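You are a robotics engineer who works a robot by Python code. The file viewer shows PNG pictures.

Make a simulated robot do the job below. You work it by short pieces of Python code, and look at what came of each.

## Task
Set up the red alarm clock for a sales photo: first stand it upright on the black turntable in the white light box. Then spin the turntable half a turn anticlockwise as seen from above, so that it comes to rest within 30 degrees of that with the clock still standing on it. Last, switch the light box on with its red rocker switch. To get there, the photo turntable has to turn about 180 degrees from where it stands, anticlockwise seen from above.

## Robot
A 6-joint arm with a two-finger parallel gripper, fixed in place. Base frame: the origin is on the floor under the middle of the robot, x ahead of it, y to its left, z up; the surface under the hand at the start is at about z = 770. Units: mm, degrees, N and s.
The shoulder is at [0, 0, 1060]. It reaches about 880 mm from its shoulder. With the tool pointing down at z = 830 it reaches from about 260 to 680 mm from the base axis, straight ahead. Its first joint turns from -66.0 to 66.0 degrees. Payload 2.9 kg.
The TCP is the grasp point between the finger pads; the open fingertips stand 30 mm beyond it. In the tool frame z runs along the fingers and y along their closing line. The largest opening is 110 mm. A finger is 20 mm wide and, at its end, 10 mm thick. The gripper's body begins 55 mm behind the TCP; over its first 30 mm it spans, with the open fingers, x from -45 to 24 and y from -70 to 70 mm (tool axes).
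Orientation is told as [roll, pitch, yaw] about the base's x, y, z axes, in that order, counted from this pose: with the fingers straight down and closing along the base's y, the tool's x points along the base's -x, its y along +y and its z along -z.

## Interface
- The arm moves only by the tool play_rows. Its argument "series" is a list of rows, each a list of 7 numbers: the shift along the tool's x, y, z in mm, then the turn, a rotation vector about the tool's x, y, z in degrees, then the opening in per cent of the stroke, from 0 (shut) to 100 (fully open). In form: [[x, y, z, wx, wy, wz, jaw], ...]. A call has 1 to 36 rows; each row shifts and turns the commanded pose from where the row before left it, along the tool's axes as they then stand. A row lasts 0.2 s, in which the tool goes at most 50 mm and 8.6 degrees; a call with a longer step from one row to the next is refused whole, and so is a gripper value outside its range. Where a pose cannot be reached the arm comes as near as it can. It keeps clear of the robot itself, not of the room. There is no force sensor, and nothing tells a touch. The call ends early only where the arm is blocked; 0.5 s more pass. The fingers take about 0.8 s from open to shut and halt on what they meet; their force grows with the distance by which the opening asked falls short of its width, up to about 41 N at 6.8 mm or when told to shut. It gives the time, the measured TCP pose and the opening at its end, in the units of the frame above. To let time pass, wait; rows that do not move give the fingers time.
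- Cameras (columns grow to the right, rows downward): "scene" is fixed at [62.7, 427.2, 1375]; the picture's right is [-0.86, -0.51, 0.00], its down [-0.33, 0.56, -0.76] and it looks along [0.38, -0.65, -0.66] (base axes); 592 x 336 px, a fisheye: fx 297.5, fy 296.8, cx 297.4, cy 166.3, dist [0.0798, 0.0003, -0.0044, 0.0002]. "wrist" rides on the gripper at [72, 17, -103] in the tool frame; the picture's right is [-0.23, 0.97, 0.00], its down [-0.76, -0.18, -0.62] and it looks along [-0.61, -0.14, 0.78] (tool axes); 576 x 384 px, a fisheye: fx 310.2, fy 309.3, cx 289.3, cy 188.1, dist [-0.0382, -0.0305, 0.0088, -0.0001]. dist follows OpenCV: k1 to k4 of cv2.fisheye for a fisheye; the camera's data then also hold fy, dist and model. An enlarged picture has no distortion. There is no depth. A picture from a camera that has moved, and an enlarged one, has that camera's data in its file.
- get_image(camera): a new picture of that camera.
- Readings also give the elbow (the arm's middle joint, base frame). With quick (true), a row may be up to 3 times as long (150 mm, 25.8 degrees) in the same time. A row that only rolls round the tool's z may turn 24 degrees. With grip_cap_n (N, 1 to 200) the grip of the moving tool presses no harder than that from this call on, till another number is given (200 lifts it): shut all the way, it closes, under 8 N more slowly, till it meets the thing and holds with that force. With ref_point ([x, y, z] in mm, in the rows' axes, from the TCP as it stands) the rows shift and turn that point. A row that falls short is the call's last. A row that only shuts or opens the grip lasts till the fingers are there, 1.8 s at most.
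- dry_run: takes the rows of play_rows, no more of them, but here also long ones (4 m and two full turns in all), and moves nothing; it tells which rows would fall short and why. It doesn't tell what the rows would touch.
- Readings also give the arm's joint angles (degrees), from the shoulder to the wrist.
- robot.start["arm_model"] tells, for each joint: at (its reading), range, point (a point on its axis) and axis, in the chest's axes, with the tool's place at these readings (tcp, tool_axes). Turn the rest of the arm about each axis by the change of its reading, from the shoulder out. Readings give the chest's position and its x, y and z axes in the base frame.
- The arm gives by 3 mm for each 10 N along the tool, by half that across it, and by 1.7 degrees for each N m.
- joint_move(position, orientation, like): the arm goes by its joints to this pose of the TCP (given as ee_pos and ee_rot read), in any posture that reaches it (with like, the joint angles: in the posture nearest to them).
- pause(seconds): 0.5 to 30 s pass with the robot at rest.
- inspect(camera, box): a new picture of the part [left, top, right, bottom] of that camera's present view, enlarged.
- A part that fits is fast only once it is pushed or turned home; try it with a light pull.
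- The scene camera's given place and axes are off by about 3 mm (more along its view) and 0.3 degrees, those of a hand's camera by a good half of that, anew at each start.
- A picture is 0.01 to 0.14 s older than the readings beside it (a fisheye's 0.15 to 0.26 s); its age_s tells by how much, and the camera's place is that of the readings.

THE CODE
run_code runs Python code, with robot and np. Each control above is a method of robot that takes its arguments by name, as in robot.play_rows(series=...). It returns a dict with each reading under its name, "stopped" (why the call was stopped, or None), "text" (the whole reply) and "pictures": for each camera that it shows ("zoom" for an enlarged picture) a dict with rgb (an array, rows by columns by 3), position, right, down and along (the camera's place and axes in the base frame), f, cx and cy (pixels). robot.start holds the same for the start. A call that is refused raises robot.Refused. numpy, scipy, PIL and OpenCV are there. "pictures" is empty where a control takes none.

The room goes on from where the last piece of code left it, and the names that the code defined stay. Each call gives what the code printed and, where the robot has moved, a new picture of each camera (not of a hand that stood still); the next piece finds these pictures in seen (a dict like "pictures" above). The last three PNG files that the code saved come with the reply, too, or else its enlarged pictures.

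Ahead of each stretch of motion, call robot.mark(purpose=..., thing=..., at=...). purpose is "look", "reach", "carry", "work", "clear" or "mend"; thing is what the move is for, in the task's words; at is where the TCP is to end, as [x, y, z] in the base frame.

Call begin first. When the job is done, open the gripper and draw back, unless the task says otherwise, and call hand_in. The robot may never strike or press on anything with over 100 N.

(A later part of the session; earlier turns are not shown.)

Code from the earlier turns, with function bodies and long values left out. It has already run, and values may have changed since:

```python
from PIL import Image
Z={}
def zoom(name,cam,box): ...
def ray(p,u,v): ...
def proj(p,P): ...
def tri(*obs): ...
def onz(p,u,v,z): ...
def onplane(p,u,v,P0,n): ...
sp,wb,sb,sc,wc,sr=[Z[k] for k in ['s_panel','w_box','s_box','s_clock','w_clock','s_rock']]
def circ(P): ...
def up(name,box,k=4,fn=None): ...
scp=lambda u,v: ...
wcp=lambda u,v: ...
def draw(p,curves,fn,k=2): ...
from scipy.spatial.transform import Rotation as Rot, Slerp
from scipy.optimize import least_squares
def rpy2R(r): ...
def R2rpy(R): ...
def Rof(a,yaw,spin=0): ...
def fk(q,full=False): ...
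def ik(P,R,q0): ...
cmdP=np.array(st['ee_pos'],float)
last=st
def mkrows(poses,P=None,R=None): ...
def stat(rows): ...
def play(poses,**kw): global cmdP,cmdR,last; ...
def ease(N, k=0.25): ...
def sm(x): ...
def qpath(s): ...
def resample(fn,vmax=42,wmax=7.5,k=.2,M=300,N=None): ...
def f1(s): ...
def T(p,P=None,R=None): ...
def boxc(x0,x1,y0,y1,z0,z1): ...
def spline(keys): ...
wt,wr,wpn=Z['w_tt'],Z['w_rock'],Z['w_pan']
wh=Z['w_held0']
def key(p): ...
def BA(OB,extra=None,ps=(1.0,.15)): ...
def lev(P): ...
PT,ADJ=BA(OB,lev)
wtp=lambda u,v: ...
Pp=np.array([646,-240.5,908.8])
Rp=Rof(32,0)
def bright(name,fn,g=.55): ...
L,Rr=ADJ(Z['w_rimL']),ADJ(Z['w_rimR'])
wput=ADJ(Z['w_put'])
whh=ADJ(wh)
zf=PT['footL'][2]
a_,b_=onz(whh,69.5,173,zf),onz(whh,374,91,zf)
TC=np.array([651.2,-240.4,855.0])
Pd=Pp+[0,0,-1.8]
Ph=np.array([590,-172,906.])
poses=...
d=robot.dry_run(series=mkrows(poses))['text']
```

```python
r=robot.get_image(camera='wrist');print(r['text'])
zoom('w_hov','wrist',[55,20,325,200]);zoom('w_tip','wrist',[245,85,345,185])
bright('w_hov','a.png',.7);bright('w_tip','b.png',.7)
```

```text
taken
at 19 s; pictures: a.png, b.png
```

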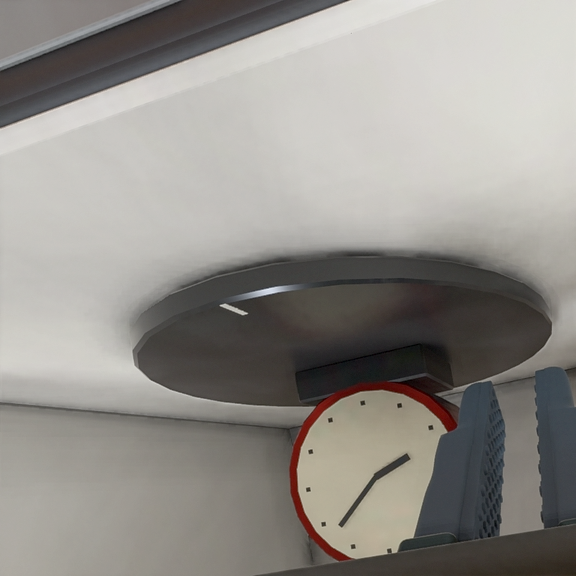

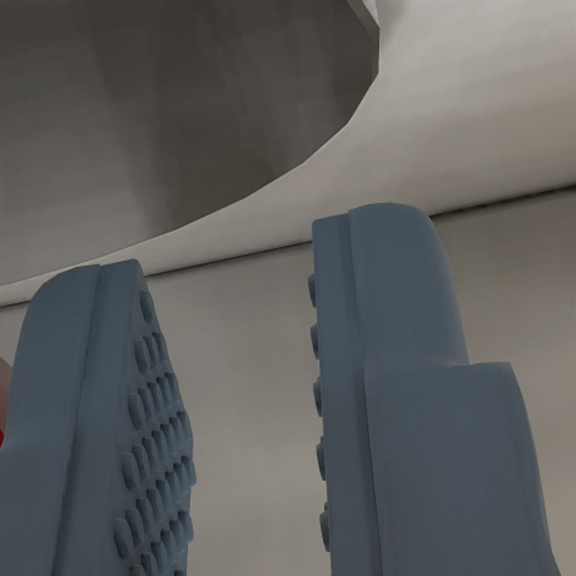

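```python
Pm=np.array(last['ee_pos']);Rm=rpy2R(last['ee_rot'])
H,Tp=ADJ(Z['w_hov']),ADJ(Z['w_tip'])
print(Z['w_hov']['position'],H['position'])
for uv in [(135,260),(315,221),(385,203),(80,266)]:
    print(Rm.T@(onplane(Tp,*uv,Pm+Rm[:,0]*9.5,Rm[:,0])-Pm))
rim=[(138,352),(152,335),(185,313),(230,300),(290,290),(350,284),(420,285),(480,291),(525,303),(548,321),(548,340),(520,363),(280,406),(220,402),(170,389),(143,372)]
for z in (853,855,857):
    print(z,circ([onz(H,u,v,z) for u,v in rim]),onz(H,244,314,z))
print('mark',tri((H,244,314),(L,517,82)))
for z in (855,857):
    a_,b_=onz(H,296,372,z),onz(H,421,344,z);print('foot',a_,b_,np.linalg.norm(a_-b_).round(1))
# clearance model
def boxpts(x0,x1,y0,y1,z0,z1,s=4):
    g=np.stack(np.meshgrid(*[np.linspace(a,b,max(2,int((b-a)/s)+1)) for a,b in((x0,x1),(y0,y1),(z0,z1))]),-1).reshape(-1,3)
    m=np.isclose(g[:,0],x0)|np.isclose(g[:,0],x1)|np.isclose(g[:,1],y0)|np.isclose(g[:,1],y1)|np.isclose(g[:,2],z0)|np.isclose(g[:,2],z1)
    return g[m]
HP={'tip':boxpts(-10,10,-10,10,5,30,2),'fing':boxpts(-11,11,-18,18,-55,5),'body':boxpts(-24,24,-58,58,-105,-55),'top':boxpts(-45,-20,-22,22,-92,-55),'ring':boxpts(-39,39,-39,39,-140,-105),'wrist':boxpts(-30,30,-35,35,-228,-140),'cam':boxpts(58,102,0,38,-135,-92)}
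def sdbox(p,c,h):
    q=np.abs(p-c)-h;return np.linalg.norm(np.maximum(q,0),axis=1)+np.minimum(q.max(1),0)
def dclock(W,ang):
    p=(W-TC)@Rot.from_euler('z',ang,degrees=True).as_matrix()
    a=np.hypot(p[:,1],p[:,2]-52)-42;b=np.abs(p[:,0])-20.5
    d=np.hypot(np.maximum(a,0),np.maximum(b,0))+np.minimum(np.maximum(a,b),0)
    d=np.minimum(d,sdbox(p,np.array([0,0,6.5]),np.array([20.5,30,6.5])))
    for s in(-24,24): d=np.minimum(d,np.linalg.norm(p-[0,s,97],axis=1)-17)
    return d.min()
def clear(P,R,ang):
    o={}
    for k,v in HP.items():
        W=P+v@R.T
        dw=min(sdbox(W,np.array([660,-81,975]),np.array([140,3,130])).min(),sdbox(W,np.array([660,-398,975]),np.array([140,3,130])).min(),sdbox(W,np.array([565,-241,1065]),np.array([32,27,38])).min())
        df=sdbox(W,np.array([660,-240,808]),np.array([140,160,38])).min()
        o[k]=(dclock(W,ang),dw,df)
    return tuple(min((round(float(v[i])),k) for k,v in o.items() if not(i==2 and k in('tip',))) for i in range(3))
TIP=np.array([10,0,30.])
def stroke(phi,dz=0,rad=70,a_=38):
    R=Rof(a_,0);c=TC+[rad*np.cos(np.radians(phi)),rad*np.sin(np.radians(phi)),dz];return c-R@TIP,R
q=np.array(last['joint angles'])
for phi in range(90,271,15):
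    P,R=stroke(phi);q,e=ik(P,R,q);print(phi,P.round(),clear(P,R,phi-90),q,e)
```

```text
[ 462.9 -152.9  913.5] [ 461.0847782  -152.94538116  914.15704768]
[ 9.47852378 -6.15504039 25.7653462 ]
[ 9.49600366  9.74518033 25.8779322 ]
[ 9.5044947  15.8462885  26.50754084]
[  9.47802595 -11.15304279  26.91424642]
853 (array([ 658.8, -243.4]), np.float64(87.8), array([-0.3, -0.2,  1.4,  0.9, -0. , -0.1, -1.2, -0.7,  0.1,  0.3,  0.6,
       -0.2, -0.4,  0.8, -0.5, -0.6])) [ 579.6 -245.7  853. ]
855 (array([ 652.3, -240.5]), np.float64(84.9), array([-0.3, -0.2,  1.4,  0.9, -0.1, -0.1, -1.1, -0.7,  0.1,  0.3,  0.6,
       -0.2, -0.4,  0.9, -0.5, -0.6])) [ 575.7 -242.7  855. ]
857 (array([ 645.9, -237.5]), np.float64(82.0), array([-0.3, -0.2,  1.4,  0.9, -0. , -0.1, -1.1, -0.7,  0.1,  0.3,  0.6,
       -0.2, -0.3,  0.8, -0.5, -0.6])) [ 571.8 -239.7  857. ]
mark (array([ 572.6, -240. ,  856.9]), [0.3, 0.3])
foot [ 635.9 -269.8  855. ] [ 637.1 -210.7  855. ] 59.1
foot [ 630.  -265.8  857. ] [ 631.1 -208.8  857. ] 57.0
90 [ 634. -170.  881.] ((11, 'fing'), (24, 'wrist'), (24, 'cam')) [ 21.8  54.1   0.   93.6 -17.8 -16.9 -19.2] 0.0
105 [ 616. -173.  881.] ((16, 'fing'), (29, 'ring'), (24, 'fing')) [ 23.   52.7   0.   97.6 -19.  -18.9 -21. ] 0.0
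120 [ 599. -180.  881.] ((19, 'fing'), (35, 'ring'), (24, 'fing')) [ 24.8  51.6   0.  100.7 -20.6 -20.4 -23.3] 0.0
135 [ 584. -191.  881.] ((23, 'fing'), (44, 'ring'), (24, 'fing')) [ 27.   51.    0.  102.8 -22.5 -20.9 -25.8] 0.0
150 [ 573. -205.  881.] ((23, 'tip'), (51, 'ring'), (24, 'fing')) [ 29.5  50.8   0.  103.6 -24.5 -20.6 -28.3] 0.0
165 [ 566. -222.  881.] ((24, 'tip'), (55, 'ring'), (24, 'fing')) [ 31.9  51.    0.  103.1 -26.2 -19.5 -30.3] 0.0
180 [ 564. -240.  881.] ((26, 'tip'), (55, 'top'), (24, 'fing')) [ 34.1  51.7   0.  101.4 -27.6 -17.7 -31.6] 0.0
195 [ 566. -259.  881.] ((24, 'tip'), (55, 'ring'), (24, 'fing')) [ 35.8  52.7   0.   98.6 -28.6 -15.4 -32.2] 0.0
210 [ 573. -275.  881.] ((23, 'tip'), (51, 'ring'), (24, 'fing')) [ 37.   54.1   0.   94.8 -29.1 -12.8 -31.9] 0.0
225 [ 584. -290.  881.] ((23, 'fing'), (44, 'ring'), (24, 'fing')) [ 37.5  55.8   0.   90.3 -29.2 -10.1 -30.9] 0.0
240 [ 599. -301.  881.] ((19, 'fing'), (35, 'ring'), (24, 'fing')) [ 37.5  57.7   0.   85.4 -28.9  -7.5 -29.4] 0.0
255 [ 616. -308.  881.] ((16, 'fing'), (29, 'body'), (24, 'fing')) [ 37.   59.7   0.   80.3 -28.4  -4.9 -27.5] 0.0
270 [ 634. -310.  881.] ((11, 'fing'), (24, 'wrist'), (24, 'cam')) [ 36.   61.6   0.   75.3 -27.6  -2.6 -25.5] 0.0
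at 19 s; pictures: none, as the robot has not moved
```

```python
DZ=-5.3
Ps,Rs=stroke(90,DZ);print(Ps)
robot.mark(purpose='reach',thing='black turntable',at=[float(x) for x in Ps.round()])
poses=[(np.array(p,float),Rs,0) for p in [[597,-171.5,903],[611,-171,898],[625,-170.5,892],[632.5,-170.4,886],[Ps[0],Ps[1],880],Ps]]
play(poses)
zoom('w_tip2','wrist',[225,60,365,200]);bright('w_tip2','b.png',.7)
```

```text
[ 633.71629215 -170.4         876.0499518 ]
6 rows, max step 15.2 mm 0.0 deg
time: 20.1
ee_pos: [633.6, -170.2, 880.3]
ee_rot: [-0.1, -52.2, 0.0]
opening: 0.1
joint angles: [21.8, 54.3, 0.0, 93.7, -17.8, -17.4, -19.3]
elbow: [293.9, -115.5, 1252.3]
joints allow a turn about the tool's z of: [190.0, -150.0]
chest position: [0.2, 0.3, 1061.0]
chest axes: [[1.0, 0.0, 0.0001], [0.0, 1.0, 0.0], [-0.0001, 0.0, 1.0]] | stopped: None
cmd [ 633.7 -170.4  876. ] [  0. -52.   0.]
at 20 s; pictures: scene, wrist, b.png
```

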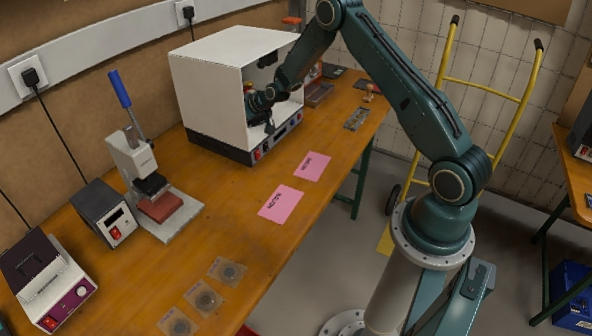

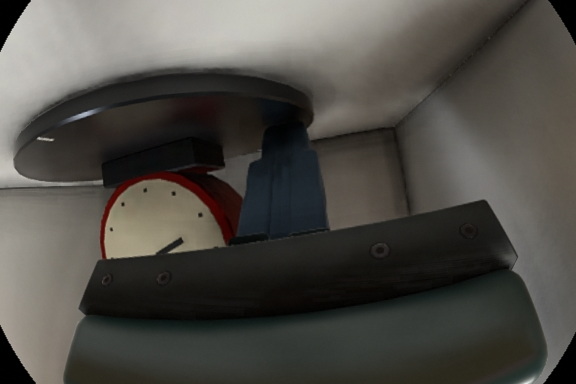

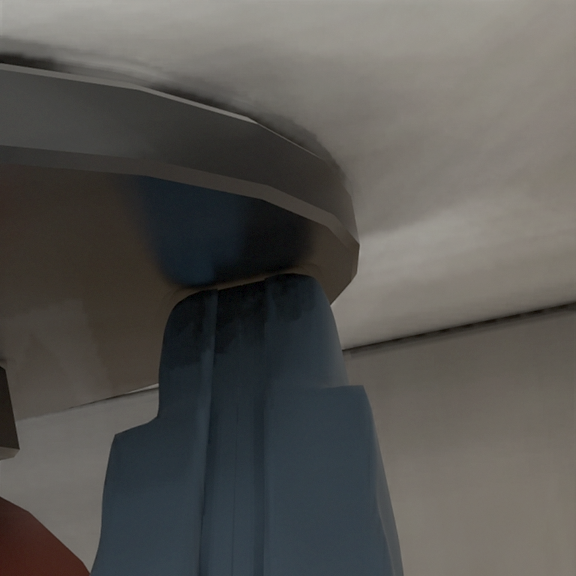

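```python
poses=[(*stroke(90+180*e,DZ),0) for e in ease(20,.28)]
d=robot.dry_run(series=mkrows(poses))['text'];print(d)
if d.startswith('every row'):
    robot.mark(purpose='work',thing='black turntable',at=[float(x) for x in poses[-1][0].round()])
    play(poses)
    zoom('w_end','wrist',[240,10,540,250]);bright('w_end','b.png',.7)
    zoom('s_end','scene',[235,75,305,145]);bright('s_end','c.png',.7)
```

```text
every row is in reach
20 rows, max step 15.2 mm 0.0 deg
time: 24.5
ee_pos: [634.9, -310.1, 881.2]
ee_rot: [-0.3, -52.2, 0.2]
opening: 0.1
joint angles: [36.0, 61.8, 0.0, 75.4, -27.6, -3.2, -25.7]
elbow: [271.4, -196.8, 1208.5]
joints allow a turn about the tool's z of: [190.0, -140.0]
chest position: [0.2, 0.3, 1061.0]
chest axes: [[1.0, 0.0, 0.0001], [0.0, 1.0, 0.0], [-0.0001, 0.0, 1.0]] | stopped: None
cmd [ 633.7 -310.4  876. ] [  0. -52.   0.]
at 25 s; pictures: scene, wrist, b.png, c.png
```

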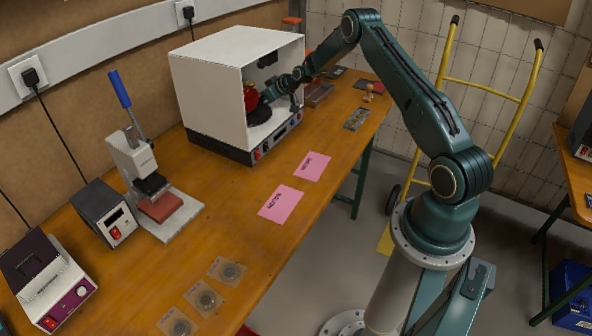

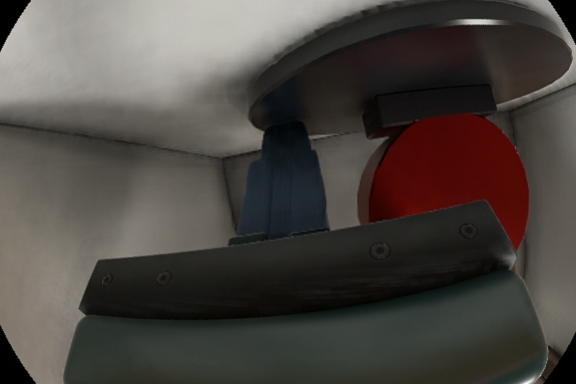

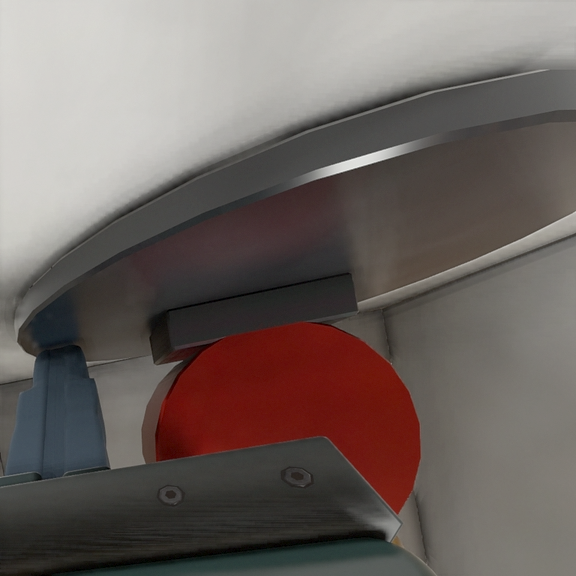

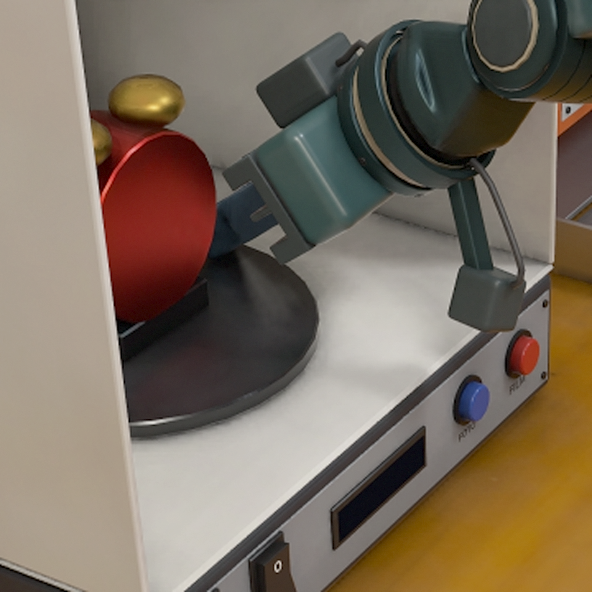

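```python
E=ADJ(Z['w_end']);SE=ADJ(Z['s_end'])
for z in(855,856):
    a_,b_=onz(E,166,311,z),onz(E,353,273,z);d_=b_-a_;print(a_,b_,np.linalg.norm(d_).round(1),np.degrees(np.arctan2(-d_[0],d_[1])).round(1))
a_,b_=onz(SE,122,362,856),onz(SE,208,304,856);d_=a_-b_;print(a_,b_,np.degrees(np.arctan2(-d_[0],d_[1])).round(1))
SF=ADJ(Z['s_foot']);a_,b_=onz(SF,194,316,856),onz(SF,273,262,856);d_=a_-b_;print('before',a_,b_,np.degrees(np.arctan2(-d_[0],d_[1])).round(1))
for k in ['redO','redI','redBL','redBR','blkI','scrTL','scrBL']: print(k,PT[k].round(1))
print(tri((ADJ(wr),346,334),(ADJ(sr),274.5,272.5)),tri((ADJ(wr),434,327),(ADJ(sr),248,298)))
```

```text
[ 637.7 -268.6  855. ] [ 641.  -204.3  855. ] 64.4 -2.9
[ 633.6 -269.4  856. ] [ 636.8 -207.   856. ] 62.5 -2.9
[ 633.9 -210.5  856. ] [ 631.  -270.3  856. ] -2.8
before [ 635.3 -212.8  856. ] [ 633.1 -268.3  856. ] -2.3
redO [ 514.4 -109.9  825.3]
redI [ 512.4 -110.   807.2]
redBL [ 510.8 -100.6  802. ]
redBR [ 511.2 -119.   801.5]
blkI [ 512.3 -155.2  807.3]
scrTL [520.4 -92.3 829.7]
scrBL [520.4 -92.1 789.6]
(array([ 515.5, -119.6,  829.9]), [0.6, 0.6]) (array([ 514.6, -100.8,  831.1]), [0.2, 0.2])
at 25 s; pictures: none, as the robot has not moved
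```

```python
Pe=cmdP.copy();Pr=np.array([466,-110,816.])
robot.mark(purpose='clear',thing='black turntable',at=[560,-306,912])
fn=spline([(Pe+[0,0,9],38,0,0),(Pe+[-14,0,24],38,0,0),([550,-303,914],38,0,0),([478,-255,905],38,0,0),([455,-175,862],38,0,0),([456,-120,824],38,0,0),(Pr,38,0,0)])
poses=[(Pe+[0,0,4],Rs,0),(Pe+[0,0,9],Rs,0)]+resample(fn,vmax=36,k=.22)
q=np.array(last['joint angles'])
for p,r,j in poses:
    q,e=ik(p,r,q);print(p.round(),clear(p,r,179),e)
d=robot.dry_run(series=mkrows(poses))['text'];print(d)
if d.startswith('every row'):
    robot.mark(purpose='reach',thing='red rocker switch',at=[float(x) for x in Pr])
    play(poses)
    zoom('w_r2','wrist',[215,60,375,220]);bright('w_r2','b.png',.8)
    zoom('s_r2','scene',[235,85,315,175]);bright('s_r2','c.png',.8)
```

```text
[ 634. -310.  880.] ((11, 'fing'), (25, 'wrist'), (22, 'fing')) 0.0
[ 634. -310.  885.] ((11, 'fing'), (21, 'wrist'), (26, 'cam')) 0.0
[ 630. -310.  890.] ((10, 'fing'), (19, 'wrist'), (32, 'cam')) 0.0
[ 616. -310.  902.] ((11, 'fing'), (10, 'ring'), (44, 'fing')) 0.0
[ 586. -308.  910.] ((22, 'tip'), (20, 'ring'), (52, 'fing')) 0.0
[ 551. -303.  914.] ((50, 'tip'), (34, 'body'), (56, 'fing')) 0.0
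[ 518. -291.  912.] ((82, 'tip'), (54, 'top'), (55, 'fing')) 0.0
[ 490. -270.  908.] ((110, 'tip'), (77, 'top'), (60, 'fing')) 0.0
[ 471. -241.  900.] ((130, 'tip'), (97, 'top'), (67, 'fing')) 0.0
[ 461. -211.  884.] ((141, 'tip'), (112, 'body'), (65, 'fing')) 0.0
[ 455. -182.  866.] ((147, 'tip'), (94, 'tip'), (60, 'fing')) 0.0
[ 455. -152.  847.] ((155, 'tip'), (68, 'tip'), (55, 'fing')) 0.0
[ 456. -126.  829.] ((167, 'tip'), (54, 'tip'), (54, 'fing')) 0.0
[ 461. -113.  819.] ((172, 'tip'), (51, 'tip'), (48, 'fing')) 0.0
[ 466. -110.  816.] ((170, 'tip'), (49, 'tip'), (43, 'fing')) 0.0
every row is in reach
15 rows, max step 35.5 mm 0.0 deg
time: 28.0
ee_pos: [466.6, -111.2, 818.7]
ee_rot: [-0.1, -52.0, 0.0]
opening: 0.1
joint angles: [25.0, 54.8, 0.0, 129.0, -30.3, -49.0, -39.8]
elbow: [288.4, -133.9, 1246.7]
joints allow a turn about the tool's z of: [210.0, -130.0]
chest position: [0.3, 0.3, 1061.0]
chest axes: [[1.0, 0.0, 0.0], [0.0, 1.0, 0.0], [0.0, 0.0, 1.0]] | stopped: None
cmd [ 466. -110.  816.] [  0. -52.   0.]
at 28 s; pictures: scene, wrist, b.png, c.png
```

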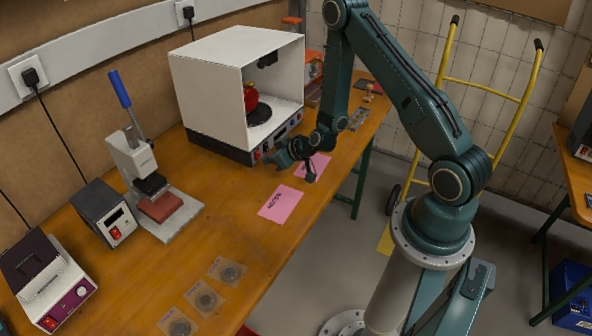

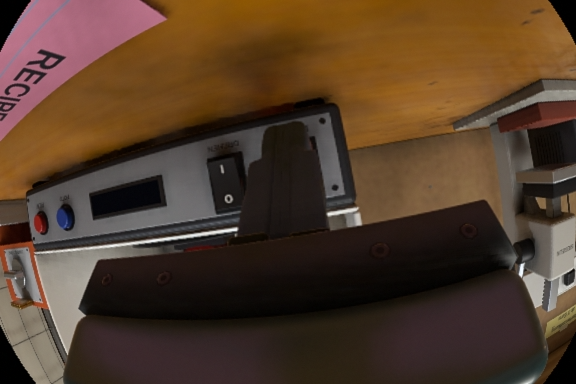

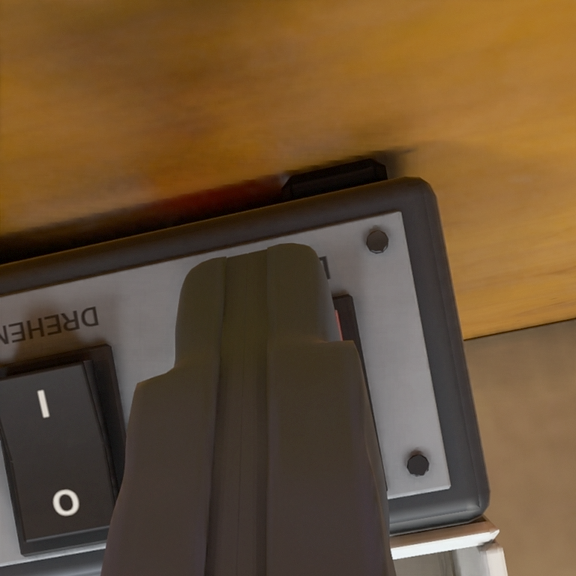

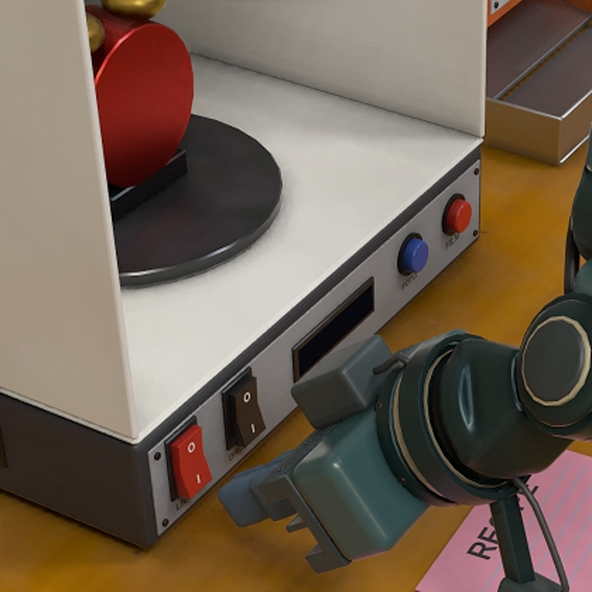

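```python
W=ADJ(Z['w_r2'])
obs=[('scrBL',377,240),('scrTL',418,463),('blkI',43,403),('blkO',66,502)]
s_=least_squares(lambda d:np.concatenate([proj(W,PT[k]+d)[0]-[u,v] for k,u,v in obs]),np.zeros(3));print('offset',s_.x.round(1),s_.fun.round(1))
print('red I in this view',(PT['redI']+s_.x).round(1),'lower edge',((PT['redBL']+PT['redBR'])/2+s_.x).round(1))
Pm=np.array(last['ee_pos']);Rm=rpy2R(last['ee_rot']);print('front edge of tips',(Pm+Rm@[-7.5,0,27.5]+[2.5,0,0]).round(1))
S2=ADJ(Z['s_r2']);a_,b_=onz(S2,114,221,856),onz(S2,187,171,856);d_=a_-b_;print('foot',a_,b_,np.degrees(np.arctan2(-d_[0],d_[1])).round(1))
```

```text
offset [-0.8 -0.5  0.1] [ 0.5 -0.1 -0.4  0.1 -0.1  0.1  0.1 -0.1]
red I in this view [ 511.6 -110.5  807.3] lower edge [ 510.2 -110.3  801.8]
front edge of tips [ 495.4 -111.2  807.7]
foot [ 633.7 -211.2  856. ] [ 631.3 -270.9  856. ] -2.3
at 28 s; pictures: none, as the robot has not moved
```

```python
Pq=np.array([487.5,-110,814.])
robot.mark(purpose='work',thing='red rocker switch',at=[float(x) for x in Pq])
play([(np.array(p,float),Rs,0) for p in [[471,-110,814.5],[478,-110,814],[483,-110,814],[486,-110,814],Pq]])
zoom('s_r3','scene',[235,85,315,175])
```

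```text
5 rows, max step 7.0 mm 0.0 deg
time: 29.3
ee_pos: [482.0, -108.4, 817.1]
ee_rot: [0.0, -51.5, 0.0]
opening: 0.1
joint angles: [22.9, 54.8, 0.0, 125.9, -26.4, -47.0, -34.7]
elbow: [292.6, -122.1, 1248.4]
joints allow a turn about the tool's z of: [200.0, -130.0]
chest position: [0.1, 0.3, 1061.0]
chest axes: [[1.0, 0.0, 0.0002], [0.0, 1.0, 0.0], [-0.0002, 0.0, 1.0]] | stopped: None
cmd [ 487.5 -110.   814. ] [  0. -52.   0.]
at 29 s; pictures: scene, wrist, 065_zoom.png
```

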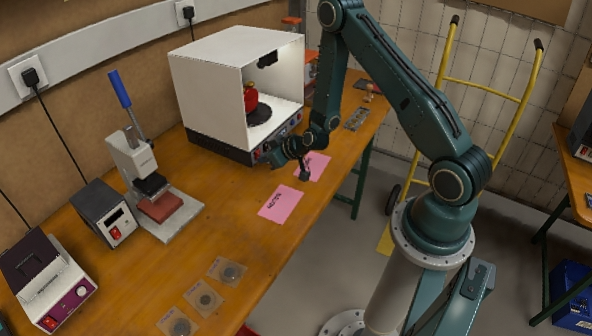

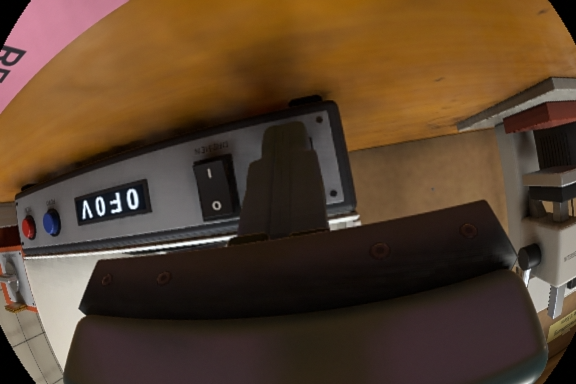

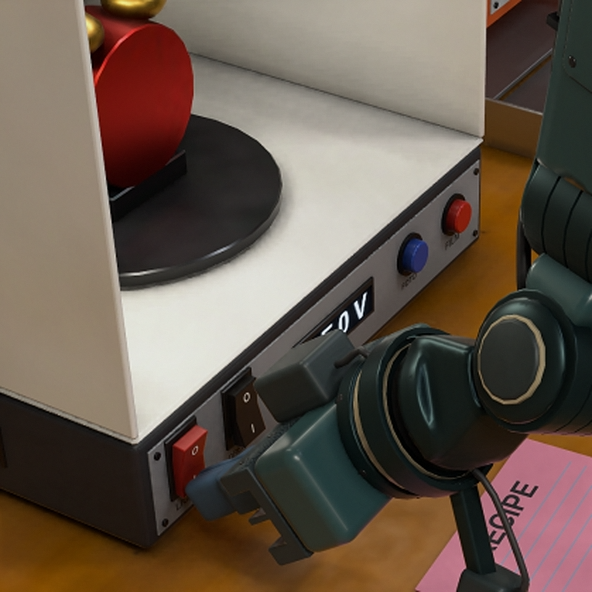

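```python
Pf=np.array([415,-110,880.])
robot.mark(purpose='clear',thing='red rocker switch',at=[float(x) for x in Pf])
poses=[(np.array(p,float),Rs,j) for p,j in [([479,-110,815],0),([464,-110,823],0),([447,-110,838],35),([432,-110,856],70),([421,-110,871],100),([416,-110,878],100),(Pf,100)]]
d=robot.dry_run(series=mkrows(poses))['text'];print(d)
if d.startswith('every row'): play(poses)
zoom('s_fin','scene',[225,70,315,175]);zoom('s_all','scene',[60,0,400,336])
```

```text
every row is in reach
7 rows, max step 23.4 mm 0.0 deg
time: 31.1
ee_pos: [414.5, -108.9, 882.6]
ee_rot: [-0.1, -51.8, -0.1]
opening: 109.8
joint angles: [30.2, 42.9, 0.0, 141.7, -35.0, -46.9, -46.8]
elbow: [230.9, -134.8, 1310.3]
joints allow a turn about the tool's z of: [220.0, -120.0]
chest position: [0.3, 0.3, 1061.0]
chest axes: [[1.0, 0.0, 0.0], [0.0, 1.0, 0.0], [0.0, 0.0, 1.0]] | stopped: None
cmd [ 415. -110.  880.] [  0. -52.   0.]
at 31 s; pictures: scene, wrist, 069_zoom.png, 070_zoom.png
```

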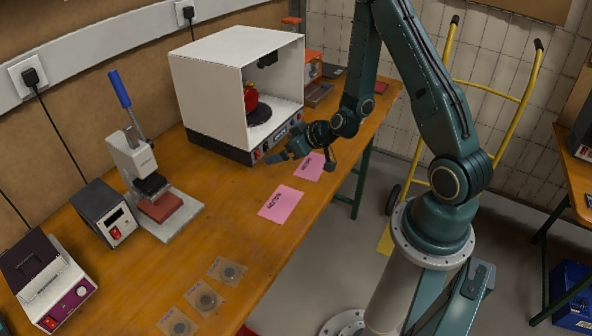

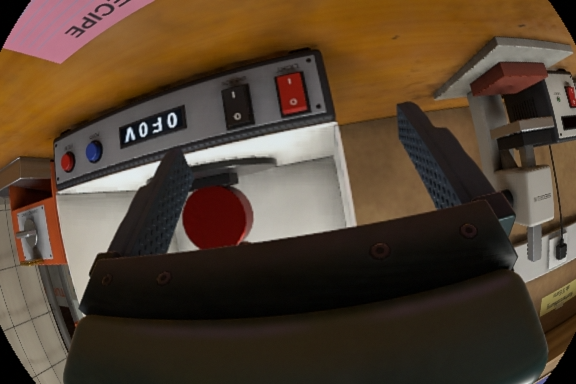

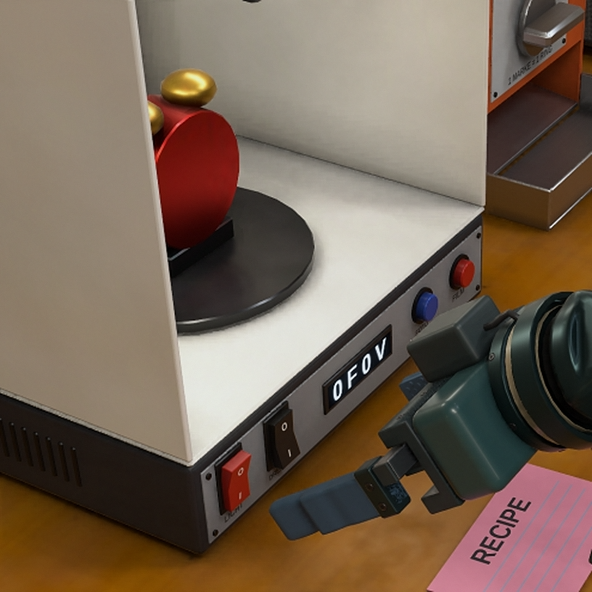

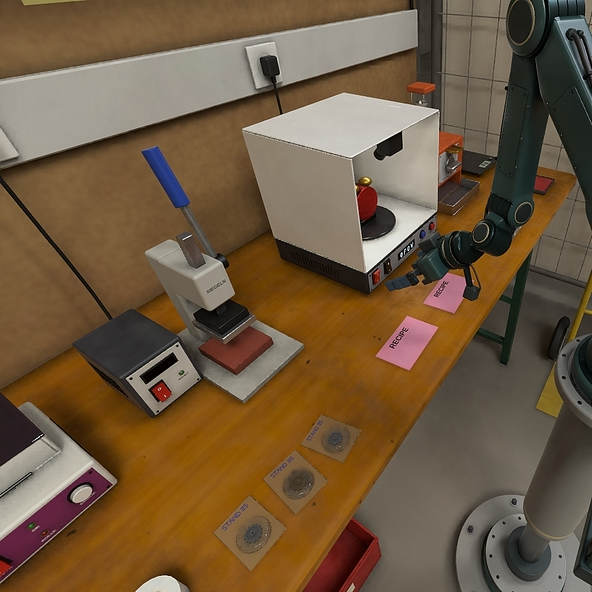

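Request:
hand_in()

```text
Handed in.
```

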